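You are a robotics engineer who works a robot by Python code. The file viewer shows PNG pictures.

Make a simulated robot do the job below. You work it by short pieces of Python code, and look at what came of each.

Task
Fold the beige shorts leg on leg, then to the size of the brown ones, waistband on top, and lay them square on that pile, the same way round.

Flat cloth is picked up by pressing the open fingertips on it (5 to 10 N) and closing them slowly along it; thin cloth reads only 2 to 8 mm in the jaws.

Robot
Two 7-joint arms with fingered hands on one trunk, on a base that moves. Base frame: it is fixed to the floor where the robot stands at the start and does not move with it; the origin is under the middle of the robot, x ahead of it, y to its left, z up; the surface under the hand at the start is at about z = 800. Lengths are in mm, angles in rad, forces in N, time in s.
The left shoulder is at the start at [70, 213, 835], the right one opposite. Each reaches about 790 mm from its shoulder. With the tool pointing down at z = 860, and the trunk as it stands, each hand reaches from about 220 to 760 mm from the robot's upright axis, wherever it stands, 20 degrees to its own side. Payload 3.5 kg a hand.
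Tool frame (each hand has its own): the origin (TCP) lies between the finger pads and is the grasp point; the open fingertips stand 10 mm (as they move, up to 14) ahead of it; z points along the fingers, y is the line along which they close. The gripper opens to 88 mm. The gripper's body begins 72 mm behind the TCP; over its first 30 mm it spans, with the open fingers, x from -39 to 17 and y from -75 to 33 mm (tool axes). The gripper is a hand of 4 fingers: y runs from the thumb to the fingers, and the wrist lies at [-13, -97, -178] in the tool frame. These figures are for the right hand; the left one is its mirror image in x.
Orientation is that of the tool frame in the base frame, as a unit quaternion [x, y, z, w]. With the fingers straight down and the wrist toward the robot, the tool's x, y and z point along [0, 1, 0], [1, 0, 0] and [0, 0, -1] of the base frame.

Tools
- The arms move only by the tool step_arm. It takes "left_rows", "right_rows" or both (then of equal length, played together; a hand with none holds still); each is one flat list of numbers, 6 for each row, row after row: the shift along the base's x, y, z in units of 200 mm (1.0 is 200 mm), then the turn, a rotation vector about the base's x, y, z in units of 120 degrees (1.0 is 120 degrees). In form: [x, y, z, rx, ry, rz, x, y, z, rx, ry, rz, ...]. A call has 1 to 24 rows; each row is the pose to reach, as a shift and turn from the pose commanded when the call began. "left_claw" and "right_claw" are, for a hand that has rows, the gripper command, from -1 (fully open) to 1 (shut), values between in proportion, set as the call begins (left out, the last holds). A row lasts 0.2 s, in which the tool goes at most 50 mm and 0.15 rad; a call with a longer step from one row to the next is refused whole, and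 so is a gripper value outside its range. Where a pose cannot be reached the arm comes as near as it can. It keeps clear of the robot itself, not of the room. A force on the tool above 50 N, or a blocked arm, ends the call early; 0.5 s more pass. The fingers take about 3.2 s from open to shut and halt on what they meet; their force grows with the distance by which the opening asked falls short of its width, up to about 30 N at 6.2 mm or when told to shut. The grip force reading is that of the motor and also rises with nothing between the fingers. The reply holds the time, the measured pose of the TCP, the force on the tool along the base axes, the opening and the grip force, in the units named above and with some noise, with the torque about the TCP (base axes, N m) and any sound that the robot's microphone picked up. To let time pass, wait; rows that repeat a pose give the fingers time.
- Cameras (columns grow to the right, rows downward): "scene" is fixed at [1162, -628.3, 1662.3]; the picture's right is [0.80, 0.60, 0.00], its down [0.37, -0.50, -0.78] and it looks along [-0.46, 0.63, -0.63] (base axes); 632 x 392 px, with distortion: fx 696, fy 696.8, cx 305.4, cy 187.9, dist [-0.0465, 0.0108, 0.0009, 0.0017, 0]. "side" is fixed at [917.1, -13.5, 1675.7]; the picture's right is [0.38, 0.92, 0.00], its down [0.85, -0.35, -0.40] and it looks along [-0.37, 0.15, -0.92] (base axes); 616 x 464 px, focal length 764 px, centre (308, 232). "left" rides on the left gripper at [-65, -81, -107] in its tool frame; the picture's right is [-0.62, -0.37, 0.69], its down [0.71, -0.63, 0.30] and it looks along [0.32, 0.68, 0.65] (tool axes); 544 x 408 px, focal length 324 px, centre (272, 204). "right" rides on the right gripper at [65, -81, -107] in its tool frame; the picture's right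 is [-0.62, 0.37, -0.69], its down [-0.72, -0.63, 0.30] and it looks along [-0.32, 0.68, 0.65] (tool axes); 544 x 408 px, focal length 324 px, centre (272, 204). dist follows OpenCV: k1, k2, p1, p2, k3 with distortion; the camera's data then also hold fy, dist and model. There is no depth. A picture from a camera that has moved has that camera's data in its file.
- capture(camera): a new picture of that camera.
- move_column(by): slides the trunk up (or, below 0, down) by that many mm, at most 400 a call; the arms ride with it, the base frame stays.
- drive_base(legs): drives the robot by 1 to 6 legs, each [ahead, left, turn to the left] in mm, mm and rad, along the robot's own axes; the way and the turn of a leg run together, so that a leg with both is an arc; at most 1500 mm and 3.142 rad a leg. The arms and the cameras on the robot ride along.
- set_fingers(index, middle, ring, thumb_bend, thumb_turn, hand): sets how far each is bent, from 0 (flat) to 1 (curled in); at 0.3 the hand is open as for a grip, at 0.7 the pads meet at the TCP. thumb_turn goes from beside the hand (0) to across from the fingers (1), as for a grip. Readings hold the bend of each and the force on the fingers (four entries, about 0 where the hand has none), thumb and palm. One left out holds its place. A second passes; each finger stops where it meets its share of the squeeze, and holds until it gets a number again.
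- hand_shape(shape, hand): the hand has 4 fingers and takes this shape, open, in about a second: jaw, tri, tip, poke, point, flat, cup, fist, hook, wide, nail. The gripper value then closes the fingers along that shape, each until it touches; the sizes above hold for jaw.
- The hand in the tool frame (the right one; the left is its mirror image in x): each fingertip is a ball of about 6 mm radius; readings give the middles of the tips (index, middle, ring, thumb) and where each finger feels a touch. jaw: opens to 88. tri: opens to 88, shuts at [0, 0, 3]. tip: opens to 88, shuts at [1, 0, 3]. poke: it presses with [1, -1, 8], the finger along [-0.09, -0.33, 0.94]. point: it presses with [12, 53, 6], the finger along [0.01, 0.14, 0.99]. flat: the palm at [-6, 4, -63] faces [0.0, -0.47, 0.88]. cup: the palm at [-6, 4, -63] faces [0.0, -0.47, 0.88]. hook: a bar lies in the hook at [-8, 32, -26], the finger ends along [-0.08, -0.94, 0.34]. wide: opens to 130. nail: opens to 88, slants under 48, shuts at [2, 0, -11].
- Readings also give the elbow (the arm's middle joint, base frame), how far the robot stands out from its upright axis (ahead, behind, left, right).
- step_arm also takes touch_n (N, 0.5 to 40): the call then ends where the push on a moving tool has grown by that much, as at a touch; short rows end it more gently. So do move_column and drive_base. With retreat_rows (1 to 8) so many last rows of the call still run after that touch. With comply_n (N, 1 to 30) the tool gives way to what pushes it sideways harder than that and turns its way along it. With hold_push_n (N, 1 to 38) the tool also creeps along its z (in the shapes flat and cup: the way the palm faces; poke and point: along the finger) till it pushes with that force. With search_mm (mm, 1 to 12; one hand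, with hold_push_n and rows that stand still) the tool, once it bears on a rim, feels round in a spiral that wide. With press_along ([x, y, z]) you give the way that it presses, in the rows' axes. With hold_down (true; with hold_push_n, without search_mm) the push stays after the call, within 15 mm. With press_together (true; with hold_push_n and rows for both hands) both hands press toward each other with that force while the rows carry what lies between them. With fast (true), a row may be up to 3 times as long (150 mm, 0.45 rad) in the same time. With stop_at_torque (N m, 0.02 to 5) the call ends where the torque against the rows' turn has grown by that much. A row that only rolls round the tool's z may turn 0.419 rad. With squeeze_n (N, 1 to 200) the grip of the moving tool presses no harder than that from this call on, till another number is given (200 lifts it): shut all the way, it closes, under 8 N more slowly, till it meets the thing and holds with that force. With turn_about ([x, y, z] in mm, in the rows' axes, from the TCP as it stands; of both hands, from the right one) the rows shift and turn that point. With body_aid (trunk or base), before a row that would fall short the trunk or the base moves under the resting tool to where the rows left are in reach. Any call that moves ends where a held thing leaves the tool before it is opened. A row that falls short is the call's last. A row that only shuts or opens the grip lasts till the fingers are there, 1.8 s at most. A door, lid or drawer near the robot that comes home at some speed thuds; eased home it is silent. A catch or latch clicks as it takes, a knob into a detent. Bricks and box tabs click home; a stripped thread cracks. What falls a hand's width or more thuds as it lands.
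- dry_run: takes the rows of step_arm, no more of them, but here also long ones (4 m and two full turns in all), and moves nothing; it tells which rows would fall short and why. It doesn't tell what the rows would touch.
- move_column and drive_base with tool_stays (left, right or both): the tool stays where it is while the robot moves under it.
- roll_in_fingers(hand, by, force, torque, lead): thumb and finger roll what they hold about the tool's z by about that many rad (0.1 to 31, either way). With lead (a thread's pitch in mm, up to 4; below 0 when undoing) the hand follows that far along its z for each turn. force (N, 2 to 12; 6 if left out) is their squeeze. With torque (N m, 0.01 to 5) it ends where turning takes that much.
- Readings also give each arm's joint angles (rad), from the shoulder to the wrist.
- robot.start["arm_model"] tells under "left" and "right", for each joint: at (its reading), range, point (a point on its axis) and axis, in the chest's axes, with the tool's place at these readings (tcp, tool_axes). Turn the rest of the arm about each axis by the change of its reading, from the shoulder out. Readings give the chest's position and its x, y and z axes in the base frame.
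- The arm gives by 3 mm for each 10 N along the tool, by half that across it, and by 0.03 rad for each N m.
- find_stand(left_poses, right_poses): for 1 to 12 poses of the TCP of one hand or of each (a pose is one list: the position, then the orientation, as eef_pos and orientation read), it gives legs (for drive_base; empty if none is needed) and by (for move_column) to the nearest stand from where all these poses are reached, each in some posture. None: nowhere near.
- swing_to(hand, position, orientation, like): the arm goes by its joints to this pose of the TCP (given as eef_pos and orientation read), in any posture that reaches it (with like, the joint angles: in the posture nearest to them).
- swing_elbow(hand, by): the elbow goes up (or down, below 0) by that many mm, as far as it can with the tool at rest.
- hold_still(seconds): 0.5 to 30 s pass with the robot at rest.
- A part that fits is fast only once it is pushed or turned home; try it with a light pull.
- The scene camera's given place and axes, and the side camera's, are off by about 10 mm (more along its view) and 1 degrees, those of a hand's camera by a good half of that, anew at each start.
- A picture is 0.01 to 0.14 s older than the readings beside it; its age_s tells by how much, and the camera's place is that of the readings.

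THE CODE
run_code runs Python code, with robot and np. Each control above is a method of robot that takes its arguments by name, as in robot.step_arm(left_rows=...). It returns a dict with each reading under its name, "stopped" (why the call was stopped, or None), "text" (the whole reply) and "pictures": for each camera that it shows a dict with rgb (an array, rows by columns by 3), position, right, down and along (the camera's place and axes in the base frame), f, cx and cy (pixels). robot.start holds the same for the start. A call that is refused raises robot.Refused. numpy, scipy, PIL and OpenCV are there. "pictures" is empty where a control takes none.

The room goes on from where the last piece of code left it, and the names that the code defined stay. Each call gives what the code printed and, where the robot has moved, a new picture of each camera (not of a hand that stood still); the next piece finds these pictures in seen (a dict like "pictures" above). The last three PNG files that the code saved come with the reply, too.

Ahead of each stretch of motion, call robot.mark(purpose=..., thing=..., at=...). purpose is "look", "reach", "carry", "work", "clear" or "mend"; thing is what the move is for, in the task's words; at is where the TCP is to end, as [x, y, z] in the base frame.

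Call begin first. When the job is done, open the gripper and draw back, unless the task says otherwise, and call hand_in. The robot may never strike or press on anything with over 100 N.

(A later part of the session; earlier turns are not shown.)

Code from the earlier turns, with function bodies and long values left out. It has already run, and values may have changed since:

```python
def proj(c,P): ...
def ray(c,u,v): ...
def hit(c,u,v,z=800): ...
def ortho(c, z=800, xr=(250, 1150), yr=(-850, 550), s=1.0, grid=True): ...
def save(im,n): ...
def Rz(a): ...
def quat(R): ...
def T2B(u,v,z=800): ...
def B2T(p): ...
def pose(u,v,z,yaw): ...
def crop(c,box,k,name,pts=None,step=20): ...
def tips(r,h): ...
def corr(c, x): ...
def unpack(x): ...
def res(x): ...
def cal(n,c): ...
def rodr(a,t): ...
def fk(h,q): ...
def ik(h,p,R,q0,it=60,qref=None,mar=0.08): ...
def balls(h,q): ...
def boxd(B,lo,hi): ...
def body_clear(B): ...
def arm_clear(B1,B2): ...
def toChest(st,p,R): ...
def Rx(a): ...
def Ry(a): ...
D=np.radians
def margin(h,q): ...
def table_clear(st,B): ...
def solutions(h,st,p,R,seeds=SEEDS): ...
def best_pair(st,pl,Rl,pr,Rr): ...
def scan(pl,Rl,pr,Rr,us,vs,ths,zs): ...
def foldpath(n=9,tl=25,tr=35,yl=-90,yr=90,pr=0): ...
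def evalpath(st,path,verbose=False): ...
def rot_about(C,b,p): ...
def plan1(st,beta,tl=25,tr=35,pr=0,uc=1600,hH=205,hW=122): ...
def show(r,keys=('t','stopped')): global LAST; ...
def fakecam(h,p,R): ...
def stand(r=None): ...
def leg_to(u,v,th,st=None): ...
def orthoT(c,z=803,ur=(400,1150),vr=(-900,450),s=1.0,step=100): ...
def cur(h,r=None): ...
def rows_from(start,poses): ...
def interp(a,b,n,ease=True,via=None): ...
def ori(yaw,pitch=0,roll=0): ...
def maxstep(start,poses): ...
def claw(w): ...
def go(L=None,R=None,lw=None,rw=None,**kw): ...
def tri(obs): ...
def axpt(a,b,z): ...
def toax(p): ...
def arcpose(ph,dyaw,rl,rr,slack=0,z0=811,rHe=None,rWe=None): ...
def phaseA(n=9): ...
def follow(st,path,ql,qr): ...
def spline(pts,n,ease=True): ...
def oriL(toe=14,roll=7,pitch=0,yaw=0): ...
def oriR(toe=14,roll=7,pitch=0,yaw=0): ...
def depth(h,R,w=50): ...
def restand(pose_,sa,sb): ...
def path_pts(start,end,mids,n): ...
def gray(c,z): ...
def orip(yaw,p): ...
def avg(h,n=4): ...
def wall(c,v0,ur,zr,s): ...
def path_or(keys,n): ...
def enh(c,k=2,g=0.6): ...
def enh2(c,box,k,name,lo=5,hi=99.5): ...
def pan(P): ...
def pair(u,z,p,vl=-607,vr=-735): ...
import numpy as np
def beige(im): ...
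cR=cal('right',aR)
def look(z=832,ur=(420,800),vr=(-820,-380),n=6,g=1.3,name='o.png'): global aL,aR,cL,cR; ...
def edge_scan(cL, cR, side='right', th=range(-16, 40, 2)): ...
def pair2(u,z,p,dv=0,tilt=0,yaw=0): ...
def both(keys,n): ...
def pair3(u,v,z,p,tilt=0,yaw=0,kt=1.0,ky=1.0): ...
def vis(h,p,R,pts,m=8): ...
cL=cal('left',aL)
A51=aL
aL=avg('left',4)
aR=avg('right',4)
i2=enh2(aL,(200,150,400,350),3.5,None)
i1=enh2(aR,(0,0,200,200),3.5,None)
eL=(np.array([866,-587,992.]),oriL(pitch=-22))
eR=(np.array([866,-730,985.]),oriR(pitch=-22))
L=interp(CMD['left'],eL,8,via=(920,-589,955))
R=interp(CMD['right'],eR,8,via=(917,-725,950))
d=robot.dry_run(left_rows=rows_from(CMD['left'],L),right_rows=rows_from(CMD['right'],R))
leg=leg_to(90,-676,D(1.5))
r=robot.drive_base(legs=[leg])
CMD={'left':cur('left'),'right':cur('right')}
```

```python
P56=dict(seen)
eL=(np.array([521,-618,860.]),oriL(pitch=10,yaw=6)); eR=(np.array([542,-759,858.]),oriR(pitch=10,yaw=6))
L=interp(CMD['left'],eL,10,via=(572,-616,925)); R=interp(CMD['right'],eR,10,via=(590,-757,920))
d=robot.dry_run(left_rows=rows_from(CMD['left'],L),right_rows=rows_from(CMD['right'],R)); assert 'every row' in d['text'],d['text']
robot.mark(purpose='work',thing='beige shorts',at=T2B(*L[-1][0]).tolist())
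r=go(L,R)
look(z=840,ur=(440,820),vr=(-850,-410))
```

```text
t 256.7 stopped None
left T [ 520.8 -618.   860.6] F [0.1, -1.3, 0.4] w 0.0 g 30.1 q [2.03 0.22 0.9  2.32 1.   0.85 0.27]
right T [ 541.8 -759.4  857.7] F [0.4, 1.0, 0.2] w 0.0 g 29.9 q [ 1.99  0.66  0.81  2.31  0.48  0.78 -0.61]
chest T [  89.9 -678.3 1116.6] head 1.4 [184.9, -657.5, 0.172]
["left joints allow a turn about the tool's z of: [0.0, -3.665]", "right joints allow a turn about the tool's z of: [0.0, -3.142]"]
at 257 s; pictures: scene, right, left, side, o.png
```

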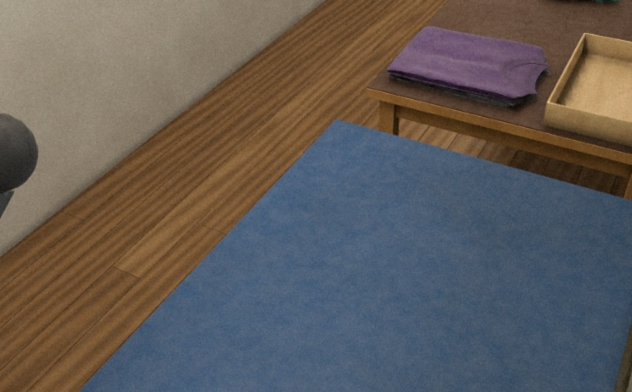

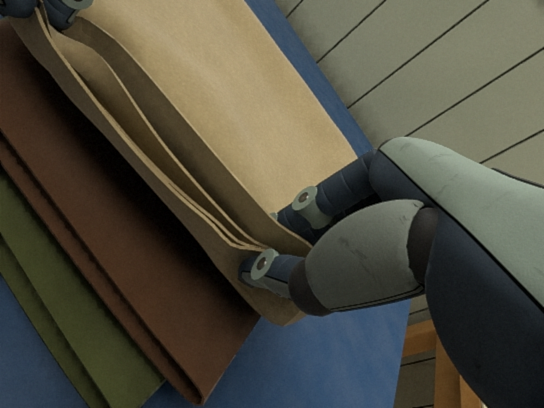

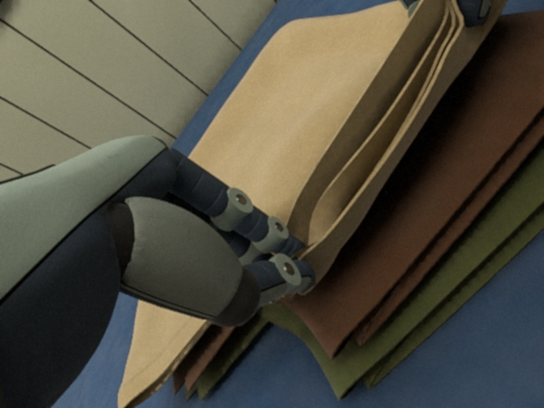

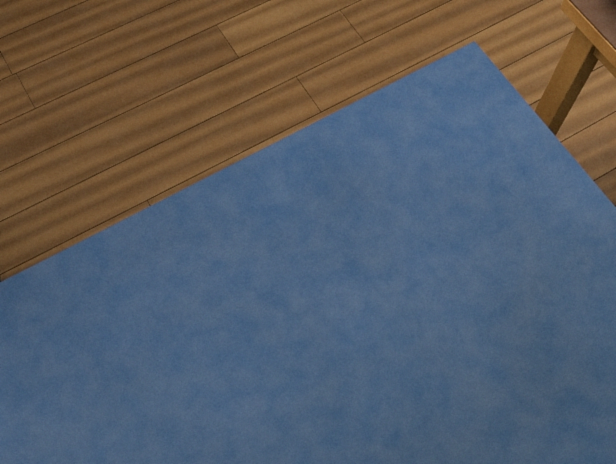

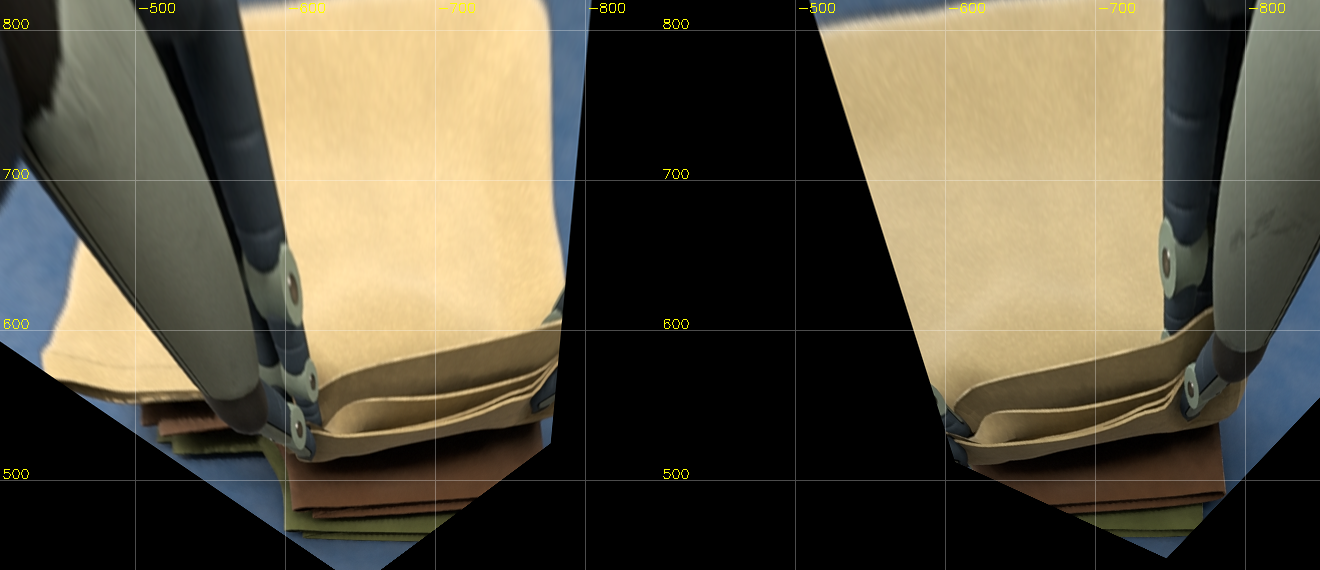

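```python
P57=dict(seen)
st=stand(); ql0=np.array(LAST['left_joint angles']); qr0=np.array(LAST['right_joint angles'])
for p in(25,35,45):
    print('pitch',p)
    path=[((np.array([504,-618,847.]),oriL(pitch=p,yaw=6)),(np.array([526,-760,847.]),oriR(pitch=p,yaw=6))),((np.array([462,-622,850.]),oriL(pitch=p-10,yaw=6)),(np.array([480,-764,850.]),oriR(pitch=p-10,yaw=6)))]
    follow(st,path,ql0,qr0)
    d=robot.dry_run(left_rows=rows_from(CMD['left'],[a for a,b in path]),right_rows=rows_from(CMD['right'],[b for a,b in path])); print(d['text'].split('\n')[0][:300])
    print(depth('left',oriL(pitch=p,yaw=6),4),depth('left',oriL(pitch=p,yaw=6),24))
for nm,c,uv in(('brown L',cL,(333,357)),('brown R',cR,(201,404)),('green L',cL,(341,398))):
    print(nm,[B2T(hit(c,*uv,z)).round(1).tolist() for z in(808,814,820,826)])
print(tri([(cal('left',A51),(506,87)),(cL,(333,357))]),tri([(cal('left',A51),(524,102)),(cL,(341,398))]))
```

```text
pitch 25
33 0 [ 67. 105.  82.  81.  47.] [ 1.99 -0.32  0.54  2.34  1.39  1.03  1.49] [ 1.65  0.7   0.55  2.38 -0.89  1.09 -1.92]
20 38 [ 40. 106. 111.  99.  30.] [ 2.08 -0.32  0.73  2.43  1.39  0.94  1.3 ] [ 1.94  0.69  0.64  2.43  0.15  1.12 -0.88]
left hand would fall short: row 1, 2 (row 1: joint 5 at its end (1 is at the shoulder); short by 5.0 mm and 0.07 rad; another posture of the arm reaches the last pose; with body_aid the robot looks for a place from which the rows are in reach)
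[[ 7.7 -6.2  0.6]
 [ 9.8  7.8  1. ]
 [10.9 21.5  3.4]
 [-6.   1.  -5.8]] [[ 16.5  -7.6   5. ]
 [ 18.7   6.3   5.4]
 [ 19.8  20.    7.7]
 [-14.9   2.5 -10.2]]
pitch 35
163 1 [ 68.  89.  39.  64. 118.] [ 1.76 -0.32  0.27  2.31  1.39  0.85  2.38] [ 1.14  0.76  0.89  2.35 -1.39  0.87 -2.69]
215 34 [  1.  69.  59.  73. 108.] [ 1.66 -0.32  0.64  2.43  1.39  0.2   2.59] [ 0.96  0.83  1.09  2.43 -1.39  1.02 -2.9 ]
left hand would fall short: row 1, 2 (row 1: joint 5 at its end (1 is at the shoulder); short by 11.0 mm and 0.227 rad; another posture of the arm reaches the last pose; with body_aid the robot looks for a place from which the rows are in reach)
[[ 7.5 -6.2  1.8]
 [ 9.5  7.7  2.8]
 [10.2 21.4  5.6]
 [-4.9  1.1 -6.8]] [[ 15.4  -7.8   7.6]
 [ 17.5   6.2   8.6]
 [ 18.1  19.8  11.4]
 [-12.9   2.7 -12.6]]
pitch 45
213 30 [ 79.  96.  24.  47. 151.] [ 1.65 -0.32  0.16  2.24  1.39  0.77  2.69] [ 1.02  0.84  1.01  2.32 -1.39  0.77 -2.85]
360 17 [-23.  63. 139.  68.  88.] [ 1.35 -0.32  0.8   2.34  1.39 -0.64  2.68] [ 0.71  0.84  1.23  2.43 -1.39  0.73 -2.92]
left hand would fall short: row 1, 2 (row 1: joint 5 at its end (1 is at the shoulder); short by 14.0 mm and 0.384 rad; another posture of the arm reaches the last pose; with body_aid the robot looks for a place from which the rows are in reach)
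[[ 7.  -6.2  3. ]
 [ 8.8  7.7  4.6]
 [ 9.  21.3  7.7]
 [-3.6  1.2 -7.5]] [[ 13.9  -7.9  10.1]
 [ 15.7   6.   11.6]
 [ 15.9  19.6  14.7]
 [-10.5   2.9 -14.5]]
brown L [[500.1, -591.6, 808.0], [496.3, -594.2, 814.0], [492.5, -596.9, 820.0], [488.7, -599.6, 826.0]]
brown R [[509.5, -798.5, 808.0], [506.0, -796.3, 814.0], [502.4, -794.0, 820.0], [498.9, -791.8, 826.0]]
green L [[482.8, -584.5, 808.0], [479.7, -587.5, 814.0], [476.6, -590.5, 820.0], [473.5, -593.5, 826.0]]
(array([ 489.5, -598.9,  824.6]), [0.2, 0.4]) (array([ 482.1, -584.8,  808.9]), [0.5, 0.9])
at 257 s; pictures: scene, side
```

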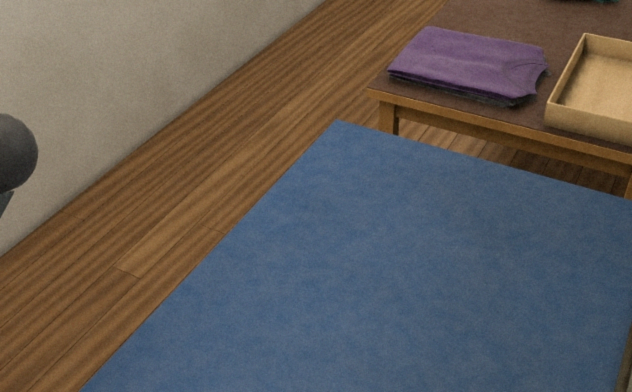

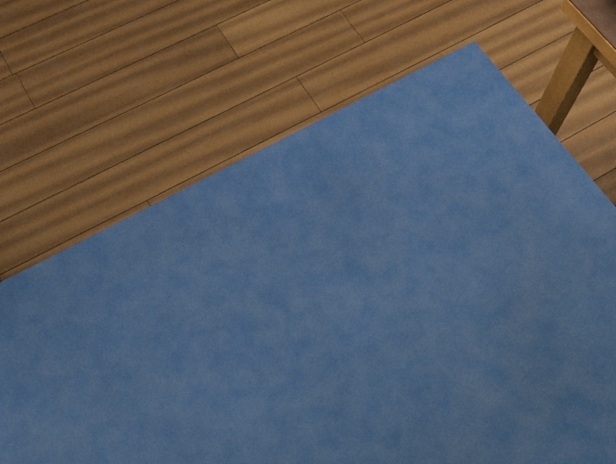

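```python
for st2 in((-30,-690,D(3),1116),(-50,-700,D(3),1116)):
  for p in(30,42):
    print(st2,p)
    path=[((np.array([521,-618,860.]),oriL(pitch=10,yaw=6)),(np.array([542,-759,858.]),oriR(pitch=10,yaw=6))),((np.array([504,-618,847.]),oriL(pitch=p,yaw=5)),(np.array([526,-760,847.]),oriR(pitch=p,yaw=5))),((np.array([462,-622,850.]),oriL(pitch=p-10,yaw=5)),(np.array([480,-764,850.]),oriR(pitch=p-10,yaw=5)))]
    follow(st2,path,np.array([2.0,0.4,0.9,1.9,0.6,0.5,-0.3]),np.array([2.0,0.5,0.9,1.9,0.6,0.5,-0.5]))
leg=leg_to(-40,-705,D(3.5)); print(leg)
robot.mark(purpose='work',thing='beige shorts',at=T2B(521,-618,860).tolist())
r=robot.drive_base(legs=[leg],tool_stays='both'); show(r)
CMD={'left':cur('left'),'right':cur('right')}
for p in(30,42):
    path=[((np.array([504,-618,847.]),oriL(pitch=p,yaw=5)),(np.array([526,-760,847.]),oriR(pitch=p,yaw=5))),((np.array([462,-622,850.]),oriL(pitch=p-10,yaw=5)),(np.array([480,-764,850.]),oriR(pitch=p-10,yaw=5)))]
    d=robot.dry_run(left_rows=rows_from(CMD['left'],[a for a,b in path]),right_rows=rows_from(CMD['right'],[b for a,b in path])); print(p,d['text'].split('\n')[0][:300])
```

```text
(-30, -690, np.float64(0.05235987755982989), 1116) 30
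0 0 [151. 180. 119. 115.  27.] [ 1.95  0.33  0.86  1.85  0.58  0.58 -0.36] [ 1.92  0.57  0.84  1.84  0.38  0.46 -0.74]
0 0 [146. 188.  81.  72.  28.] [ 1.9   0.24  0.63  2.01  0.2   1.15 -0.53] [ 1.79  0.59  0.62  2.   -0.36  0.93 -1.28]
0 0 [163. 180. 111. 101.  28.] [ 1.82  0.39  0.94  2.12  0.67  1.04 -0.35] [ 1.87  0.67  0.74  2.16  0.11  0.9  -0.96]
(-30, -690, np.float64(0.05235987755982989), 1116) 42
0 0 [151. 180. 119. 115.  27.] [ 1.95  0.33  0.86  1.85  0.58  0.58 -0.36] [ 1.92  0.57  0.84  1.84  0.38  0.46 -0.74]
0 0 [122. 174.  64.  51.  28.] [ 1.91 -0.01  0.38  1.99 -0.05  1.43 -0.48] [ 1.66  0.42  0.37  1.92 -1.17  1.02 -1.78]
0 0 [142. 159. 102.  88.  28.] [ 1.85  0.29  0.67  2.15  0.12  1.34 -0.68] [ 1.86  0.42  0.29  2.15 -0.9   1.09 -1.5 ]
(-50, -700, np.float64(0.05235987755982989), 1116) 30
0 0 [153. 175. 119. 115.  27.] [ 1.94  0.34  0.85  1.77  0.53  0.53 -0.43] [ 1.9   0.51  0.86  1.74  0.38  0.41 -0.74]
0 0 [151. 183.  81.  72.  28.] [ 1.89  0.28  0.61  1.95  0.08  1.08 -0.66] [ 1.79  0.54  0.65  1.92 -0.26  0.89 -1.18]
0 0 [165. 189. 111. 101.  28.] [ 1.86  0.41  0.87  2.07  0.51  0.98 -0.47] [ 1.86  0.63  0.78  2.07  0.16  0.85 -0.91]
(-50, -700, np.float64(0.05235987755982989), 1116) 42
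0 0 [153. 175. 119. 115.  27.] [ 1.94  0.34  0.85  1.77  0.53  0.53 -0.43] [ 1.9   0.51  0.86  1.74  0.38  0.41 -0.74]
0 0 [124. 168.  64.  51.  28.] [ 1.91  0.01  0.3   1.93 -0.29  1.36 -0.66] [ 1.71  0.37  0.37  1.85 -0.99  1.03 -1.57]
0 0 [152. 177. 102.  88.  28.] [ 1.89  0.28  0.59  2.1  -0.02  1.26 -0.74] [ 1.84  0.48  0.44  2.09 -0.64  1.05 -1.37]
[-128.95489988305354, -21.148753524154337, 0.03638345505694929]
t 260.1 stopped None
left T [ 519.1 -615.6  859.8] F [-0.6, -0.4, 0.8] w 0.0 g 29.9 q [ 1.95  0.35  0.85  1.83  0.54  0.56 -0.41]
right T [ 541.  -756.5  857.1] F [-0.1, 0.0, 0.3] w 0.0 g 29.4 q [ 1.91  0.53  0.86  1.81  0.39  0.46 -0.72]
chest T [ -38.4 -705.  1117.4] head 3.8 [58.8, -703.6, 0.212]
30 every row is in reach
42 every row is in reach
at 260 s; pictures: scene, right, side
```

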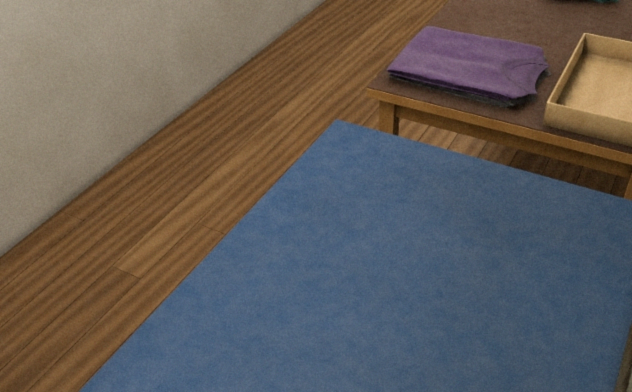

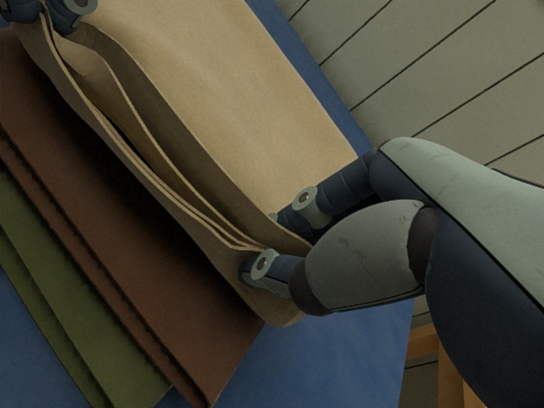

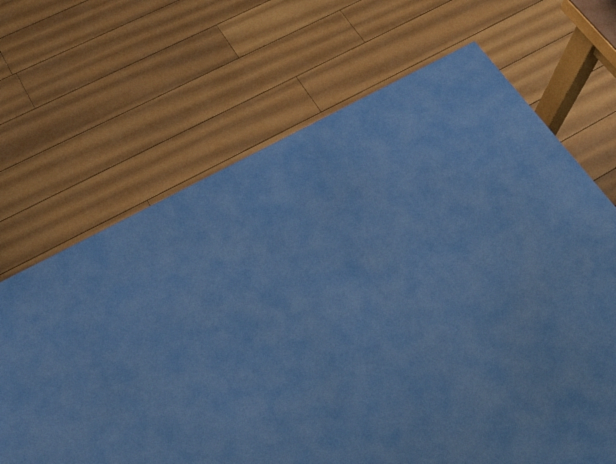

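```python
eL=(np.array([503,-618,849.]),oriL(pitch=38,yaw=5)); eR=(np.array([525,-760,849.]),oriR(pitch=38,yaw=5))
L=interp(CMD['left'],eL,7); R=interp(CMD['right'],eR,7)
d=robot.dry_run(left_rows=rows_from(CMD['left'],L),right_rows=rows_from(CMD['right'],R)); assert 'every row' in d['text'],d['text']
robot.mark(purpose='work',thing='beige shorts',at=T2B(*L[-1][0]).tolist())
r=go(L,R,touch_n=4.0)
aL=avg('left',6); aR=avg('right',6); cL=cal('left',aL); cR=cal('right',aR)
crop(enh(aL),(0,0,544,408),2,'aL.png',step=20); crop(enh(aR),(0,0,544,408),2,'aR.png',step=20)
```

```text
t 262.0 stopped None
left T [ 502.6 -618.1  850.2] F [0.3, -0.9, 2.0] w 0.0 g 29.7 q [ 1.94  0.08  0.37  1.99 -0.22  1.3  -0.67]
right T [ 525.2 -759.7  850. ] F [0.1, 2.3, 1.8] w 0.0 g 30.4 q [ 1.74  0.46  0.45  1.95 -0.84  1.03 -1.55]
chest T [ -38.9 -704.9 1117.7] head 3.8 [59.0, -703.6, 0.212]
["left joints allow a turn about the tool's z of: [0.175, -1.571]", "right joints allow a turn about the tool's z of: [1.745, -2.793]"]
at 262 s; pictures: scene, right, left, side, aL.png, aR.png
```

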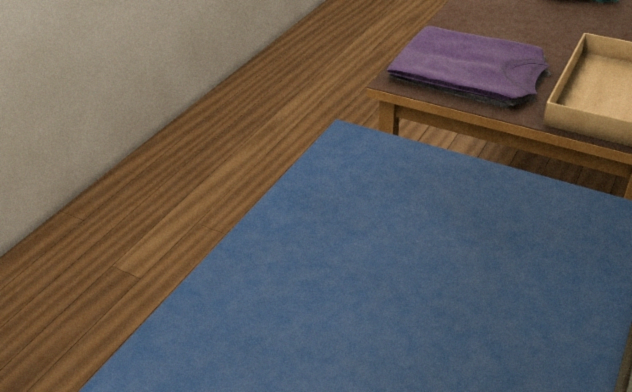

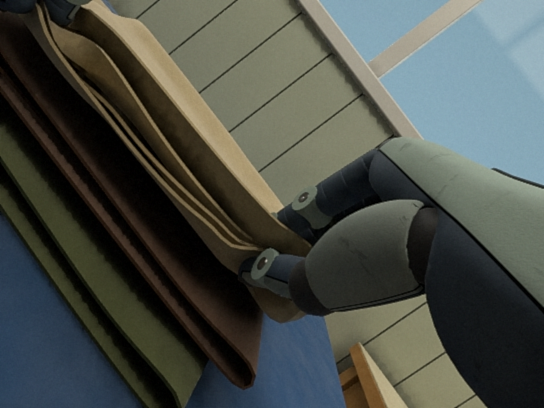

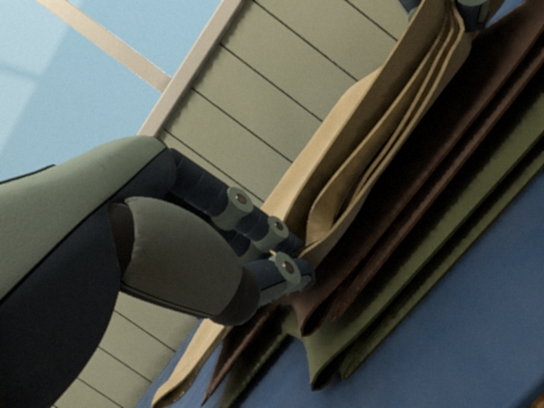

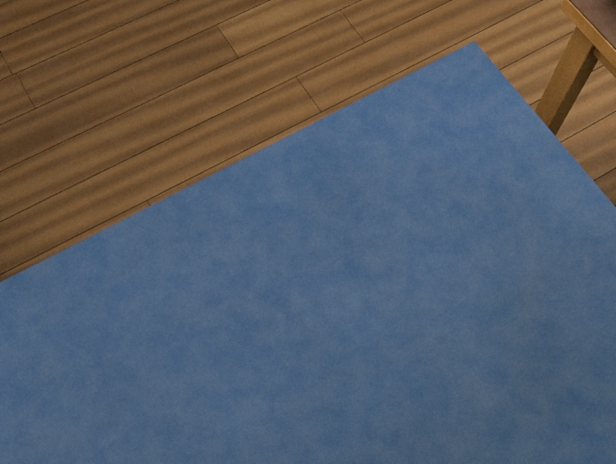

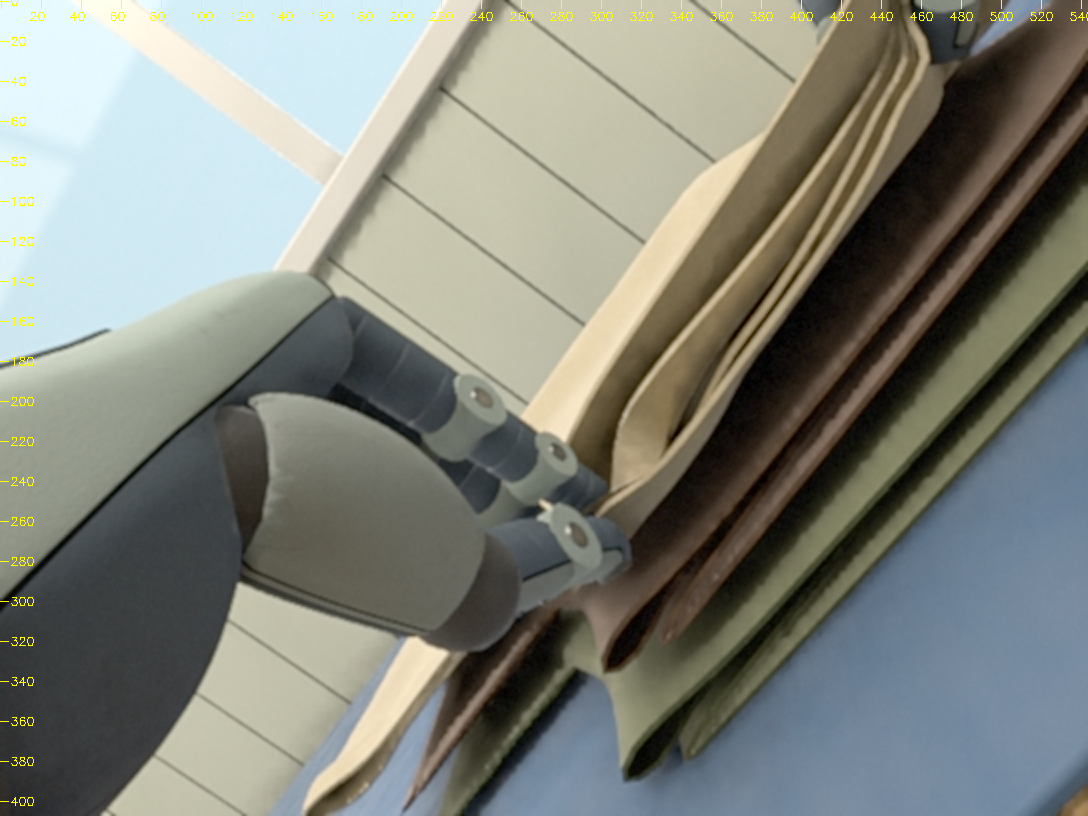

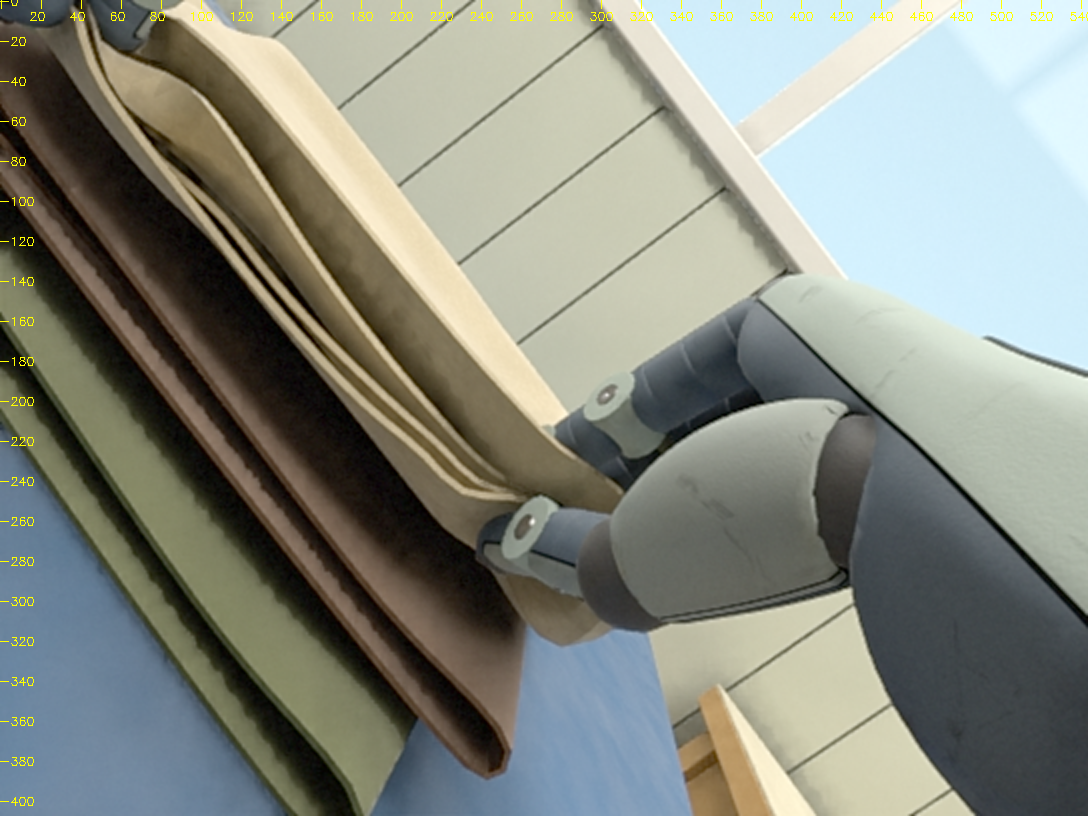

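```python
P58=dict(seen)
CMD={'left':cur('left'),'right':cur('right')}
def sh(h,d,p=None,yaw=5):
    o=oriL if h=='left' else oriR
    return (CMD[h][0]+np.array(d,float),CMD[h][1] if p is None else o(pitch=p,yaw=yaw))
r=go(interp(CMD['left'],sh('left',[-6,-0.5,0]),2),interp(CMD['right'],sh('right',[-6,-0.5,0]),2))
KL=[sh('left',[0,0,2]),sh('left',[0,0,4]),sh('left',[-1,0,5]),sh('left',[-2,0,6]),sh('left',[-8,-1,6],37),sh('left',[-18,-1,6],35),sh('left',[-30,-2,6],32),sh('left',[-44,-3,7],28),sh('left',[-56,-4,10],24),sh('left',[-64,-4,16],20)]
KR=[sh('right',[0,0,2]),sh('right',[0,0,4]),sh('right',[-1,0,5]),sh('right',[-2,0,6]),sh('right',[-9,-1,6],37),sh('right',[-21,-1,6],35),sh('right',[-36,-2,6],32),sh('right',[-52,-3,7],28),sh('right',[-66,-4,10],24),sh('right',[-76,-4,16],20)]
d=robot.dry_run(left_rows=rows_from(CMD['left'],KL),right_rows=rows_from(CMD['right'],KR)); assert 'every row' in d['text'],d['text']
robot.mark(purpose='clear',thing='beige shorts',at=T2B(*KL[-1][0]).tolist())
r=go(KL,KR,lw=26,rw=26)
aL=avg('left',6); aR=avg('right',6); cL=cal('left',aL); cR=cal('right',aR)
crop(enh(aL),(0,0,544,408),2,'aL.png',step=20); crop(enh(aR),(0,0,544,408),2,'aR.png',step=20)
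```

```text
t 262.9 stopped None
left T [ 497.4 -618.1  849.4] F [0.9, -1.1, 2.1] w 0.0 g 30.4 q [ 1.94  0.07  0.36  2.01 -0.22  1.32 -0.67]
right T [ 519.4 -760.1  850.1] F [1.3, 1.7, 1.1] w 0.0 g 30.0 q [ 1.74  0.45  0.43  1.96 -0.89  1.04 -1.58]
chest T [ -38.8 -704.9 1117.6] head 3.8 [58.9, -703.6, 0.212]
["left joints allow a turn about the tool's z of: [0.175, -1.571]", "right joints allow a turn about the tool's z of: [1.745, -2.618]"]
t 265.4 stopped None
left T [ 432.7 -622.   864.2] F [-0.5, -0.5, -0.3] w 27.0 g 0.0 q [ 1.49  0.62  1.39  2.22  0.9   1.14 -0.59]
right T [ 443.  -764.4  865.8] F [0.0, -0.3, 0.0] w 27.0 g 0.2 q [ 1.87  0.69  0.84  2.28  0.3   1.02 -0.83]
chest T [ -39.1 -705.4 1119.6] head 3.8 [58.9, -703.6, 0.212]
["left joints allow a turn about the tool's z of: [0.0, 0.0]", "right joints allow a turn about the tool's z of: [0.0, -3.142]"]
at 265 s; pictures: scene, right, left, side, aL.png, aR.png
```

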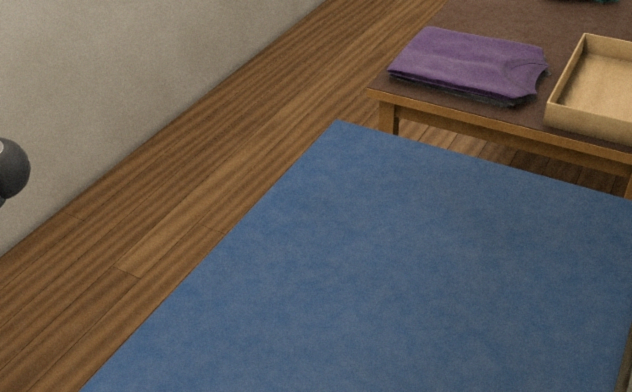

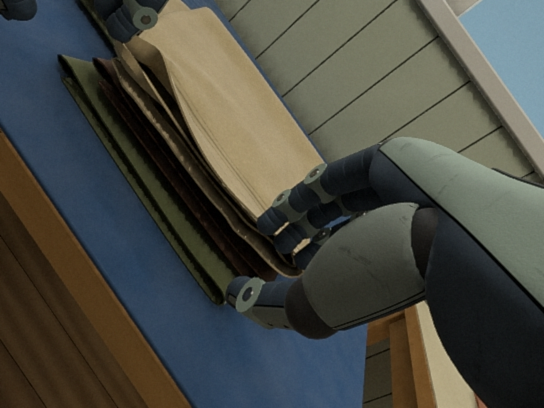

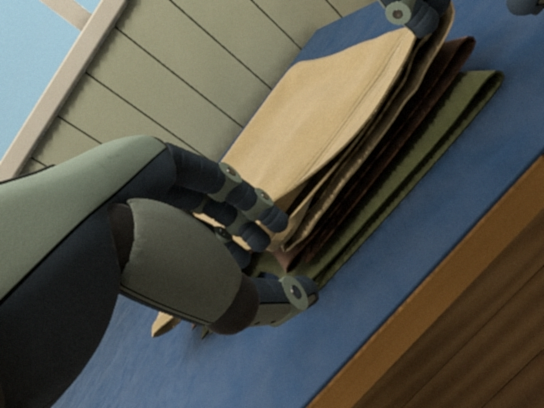

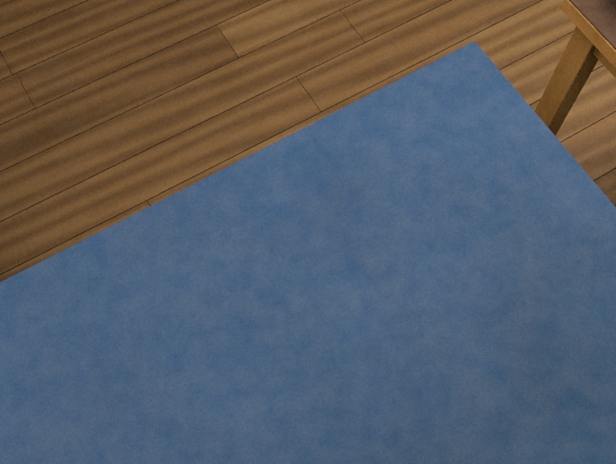

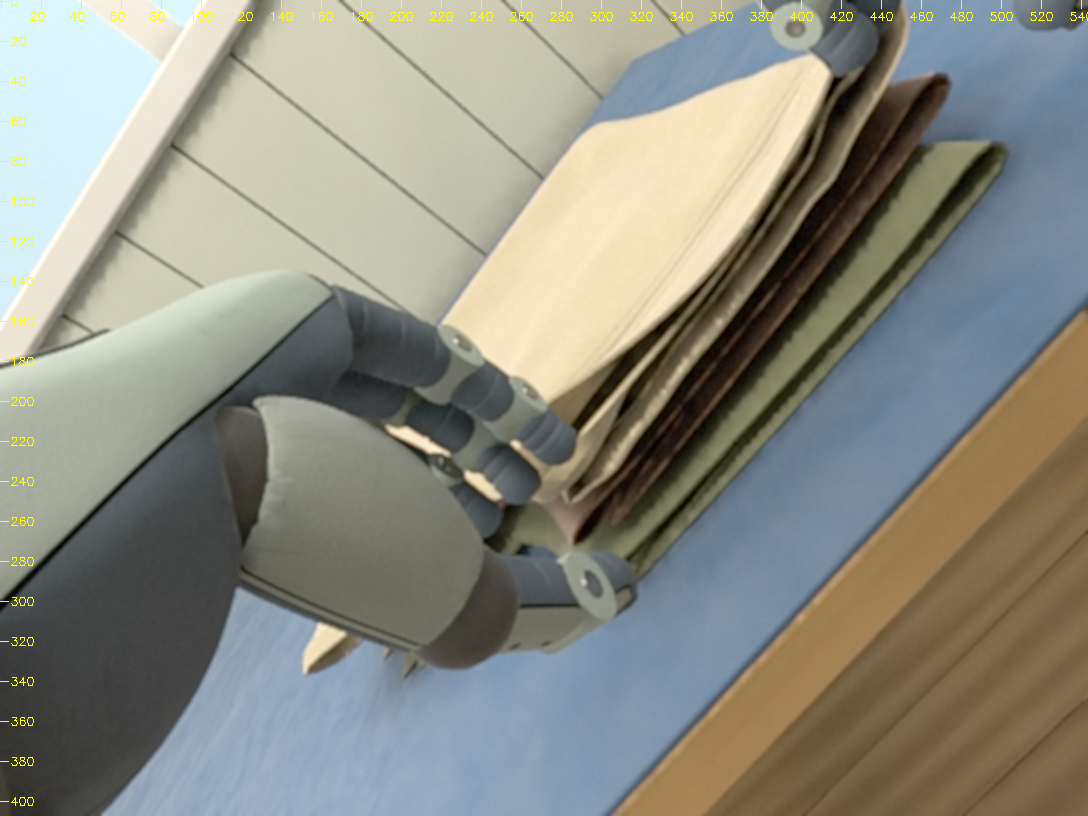

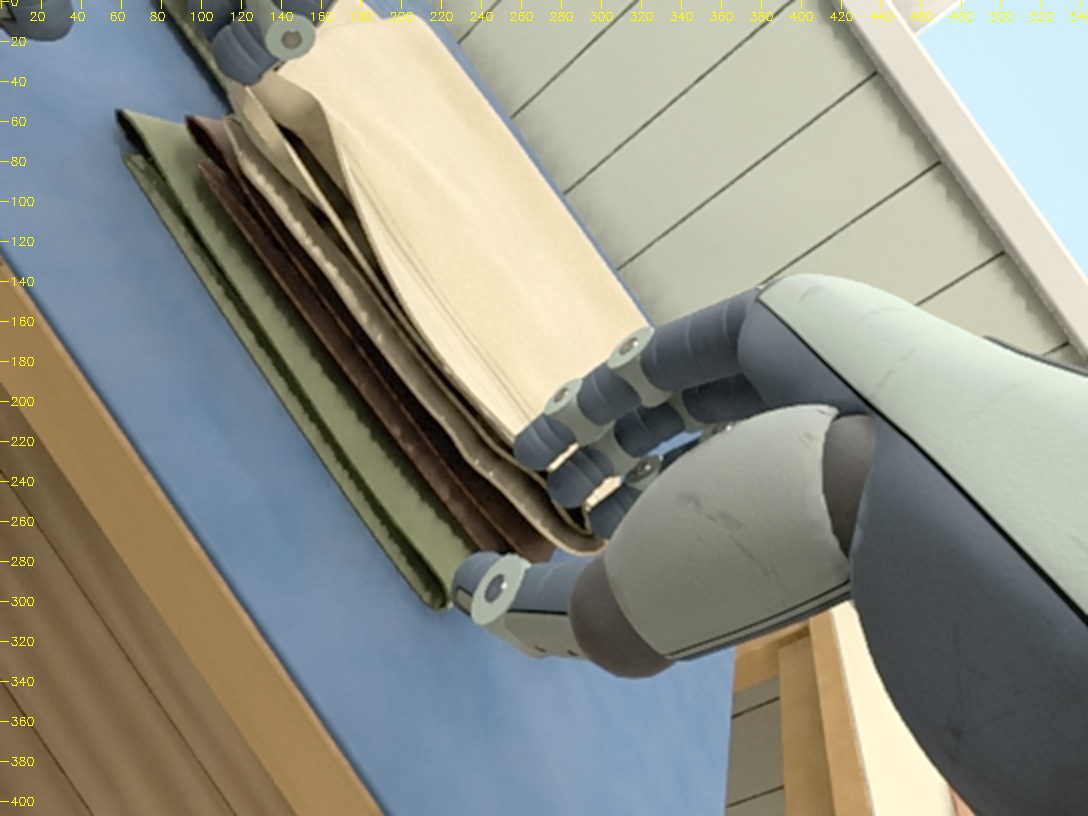

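```python
P59=dict(seen)
CMD={'left':cur('left'),'right':cur('right')}
pts=[(475,-585,830),(490,-805,830),(778,-775,840),(752,-468,840),(548,-445,835)]
st=stand(); res={}
for h,vs,yaws in(('left',(-380,-420,-460,-500,-540),(-40,-25,-10,5)),('right',(-900,-860,-820,-780),(40,25,10,-5))):
    q0=np.array(LAST[h+'_joint angles']); o=oriL if h=='left' else oriR; best=[]
    for u in(460,500,540,580):
      for v in vs:
        for z in(1000,1040,1080,1120):
          for p in(-35,-25,-15,-5):
            for yaw in yaws:
                R_=o(pitch=p,yaw=yaw); ok_,uv=vis(h,np.array([u,v,z],float),R_,pts,6)
                if all(ok_): best.append((np.linalg.norm(np.array([u,v,z])-CMD[h][0])+1.5*abs(p-20)+1.5*abs(yaw),u,v,z,p,yaw))
    best.sort(); n=0
    for b in best:
        q,e,_=ik(h,*toChest(st,np.array(b[1:4],float),o(pitch=b[4],yaw=b[5])),q0,it=40)
        if e<1:
            print(h,np.round(b),q.round(2)); n+=1; res.setdefault(h,b)
        if n>4: break
```

```text
left [ 285.  500. -540. 1000.  -15.  -40.] [ 2.2   0.38  0.79  1.28  0.65 -0.86 -1.29]
left [ 292.  500. -500. 1000.   -5.  -40.] [ 2.19  0.62  0.88  1.41  0.64 -0.73 -1.42]
left [ 297.  460. -500. 1000.  -15.  -40.] [ 2.27  0.57  0.83  1.49  0.77 -0.78 -1.38]
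left [ 300.  500. -540. 1000.  -25.  -40.] [ 2.2   0.18  0.6   1.11  0.59 -1.09 -1.22]
left [ 307.  500. -500. 1000.  -15.  -40.] [ 2.22  0.43  0.72  1.27  0.64 -0.91 -1.36]
at 265 s; pictures: none, as the robot has not moved
```

```python
eL=(np.array([505,-520,1025.]),oriL(pitch=-15,yaw=-38)); eR=(np.array([520,-860,925.]),oriR(pitch=10,yaw=40))
L=interp(CMD['left'],eL,12,via=(440,-580,970)); R=interp(CMD['right'],eR,12,via=(440,-830,915))
d=robot.dry_run(left_rows=rows_from(CMD['left'],L),right_rows=rows_from(CMD['right'],R)); print(d['text'].split('\n')[0]); assert 'every row' in d['text']
follow(stand(),list(zip(L,R))[2::3],np.array(LAST['left_joint angles']),np.array(LAST['right_joint angles']))
robot.mark(purpose='look',thing='beige shorts on the pile',at=T2B(*L[-1][0]).tolist())
r=go(L,R)
look(z=842,ur=(440,820),vr=(-850,-410))
```

```text
every row is in reach
0 0 [181. 173. 176. 146. 107.] [ 1.64  0.74  1.46  2.19  0.93  0.71 -0.72] [ 2.    0.84  0.75  2.28  0.19  0.74 -1.04]
0 0 [203. 200. 230. 161. 204.] [ 1.81  0.79  1.5   1.97  0.99  0.16 -0.97] [ 2.12  0.98  0.72  2.17  0.23  0.33 -1.21]
0 0 [185. 202. 280. 176. 259.] [ 1.96  0.66  1.42  1.54  1.11 -0.34 -1.32] [ 2.15  0.97  0.72  1.94  0.25 -0.07 -1.33]
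0 0 [151. 203. 307. 183. 294.] [ 2.07  0.41  1.15  1.05  1.19 -0.78 -1.67] [ 2.11  0.88  0.72  1.7   0.23 -0.36 -1.4 ]
t 269.1 stopped None
left T [ 506.  -519.8 1025.9] F [-0.3, -0.3, -0.2] w 27.0 g 0.1 q [ 2.07  0.41  1.18  1.06  1.23 -0.76 -1.69]
right T [ 519.8 -860.   924.7] F [0.0, -0.1, 0.1] w 27.0 g 0.2 q [ 2.13  0.9   0.74  1.72  0.26 -0.35 -1.41]
chest T [ -38.6 -705.1 1117.5] head 3.8 [58.9, -703.6, 0.212]
["left joints allow a turn about the tool's z of: [0.873, -1.92]", "right joints allow a turn about the tool's z of: [2.967, -3.316]"]
at 269 s; pictures: scene, right, left, side, o.png
```

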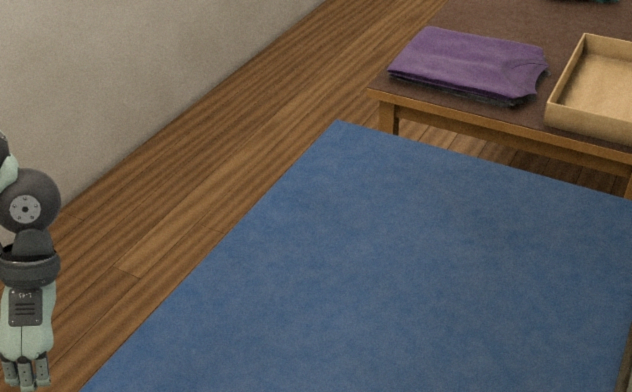

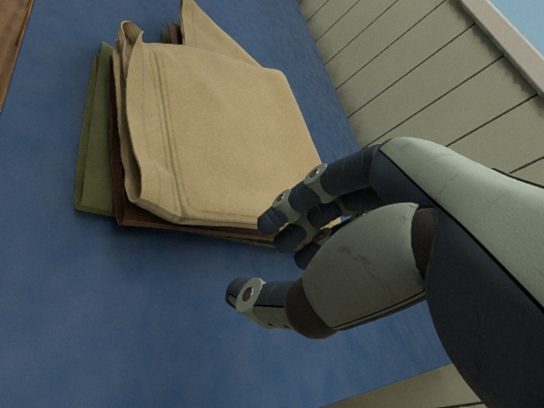

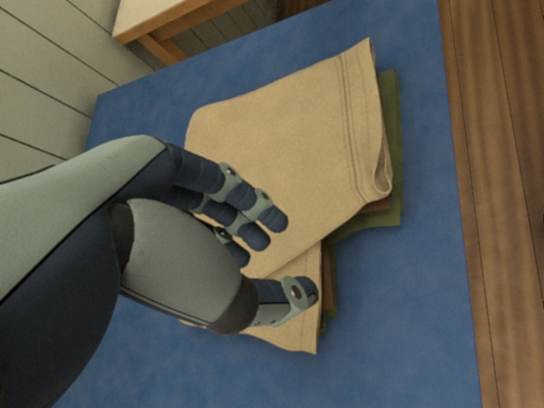

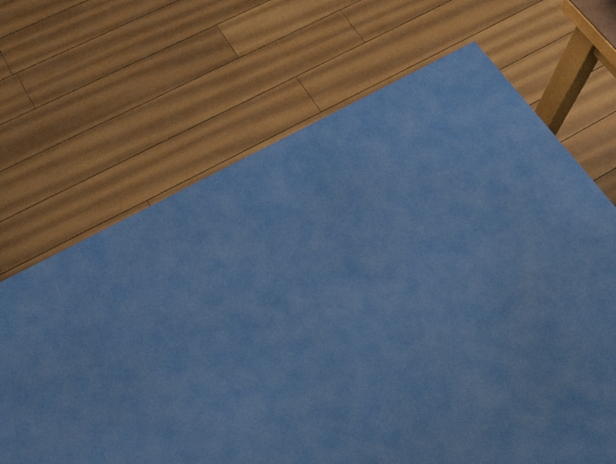

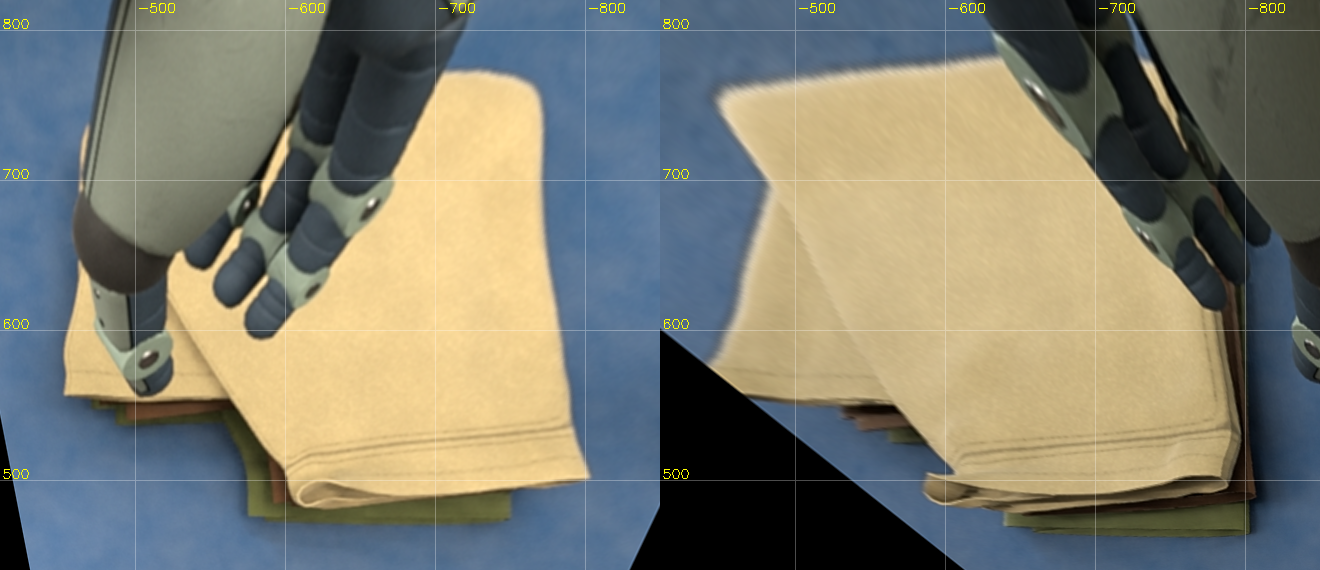

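```python
P60=dict(seen); A60=(aL,aR)
enh2(aL,(300,20,430,370),3,'l.png',lo=1)
enh2(aR,(60,0,300,260),4,'r.png',lo=1)
i2=enh2(aL,(340,140,420,230),8,None,lo=1); i1=enh2(aR,(90,5,170,95),8,None,lo=1)
save(np.hstack([i2,i1]),'c.png')
```

```text
at 269 s; pictures: l.png, r.png, c.png
```

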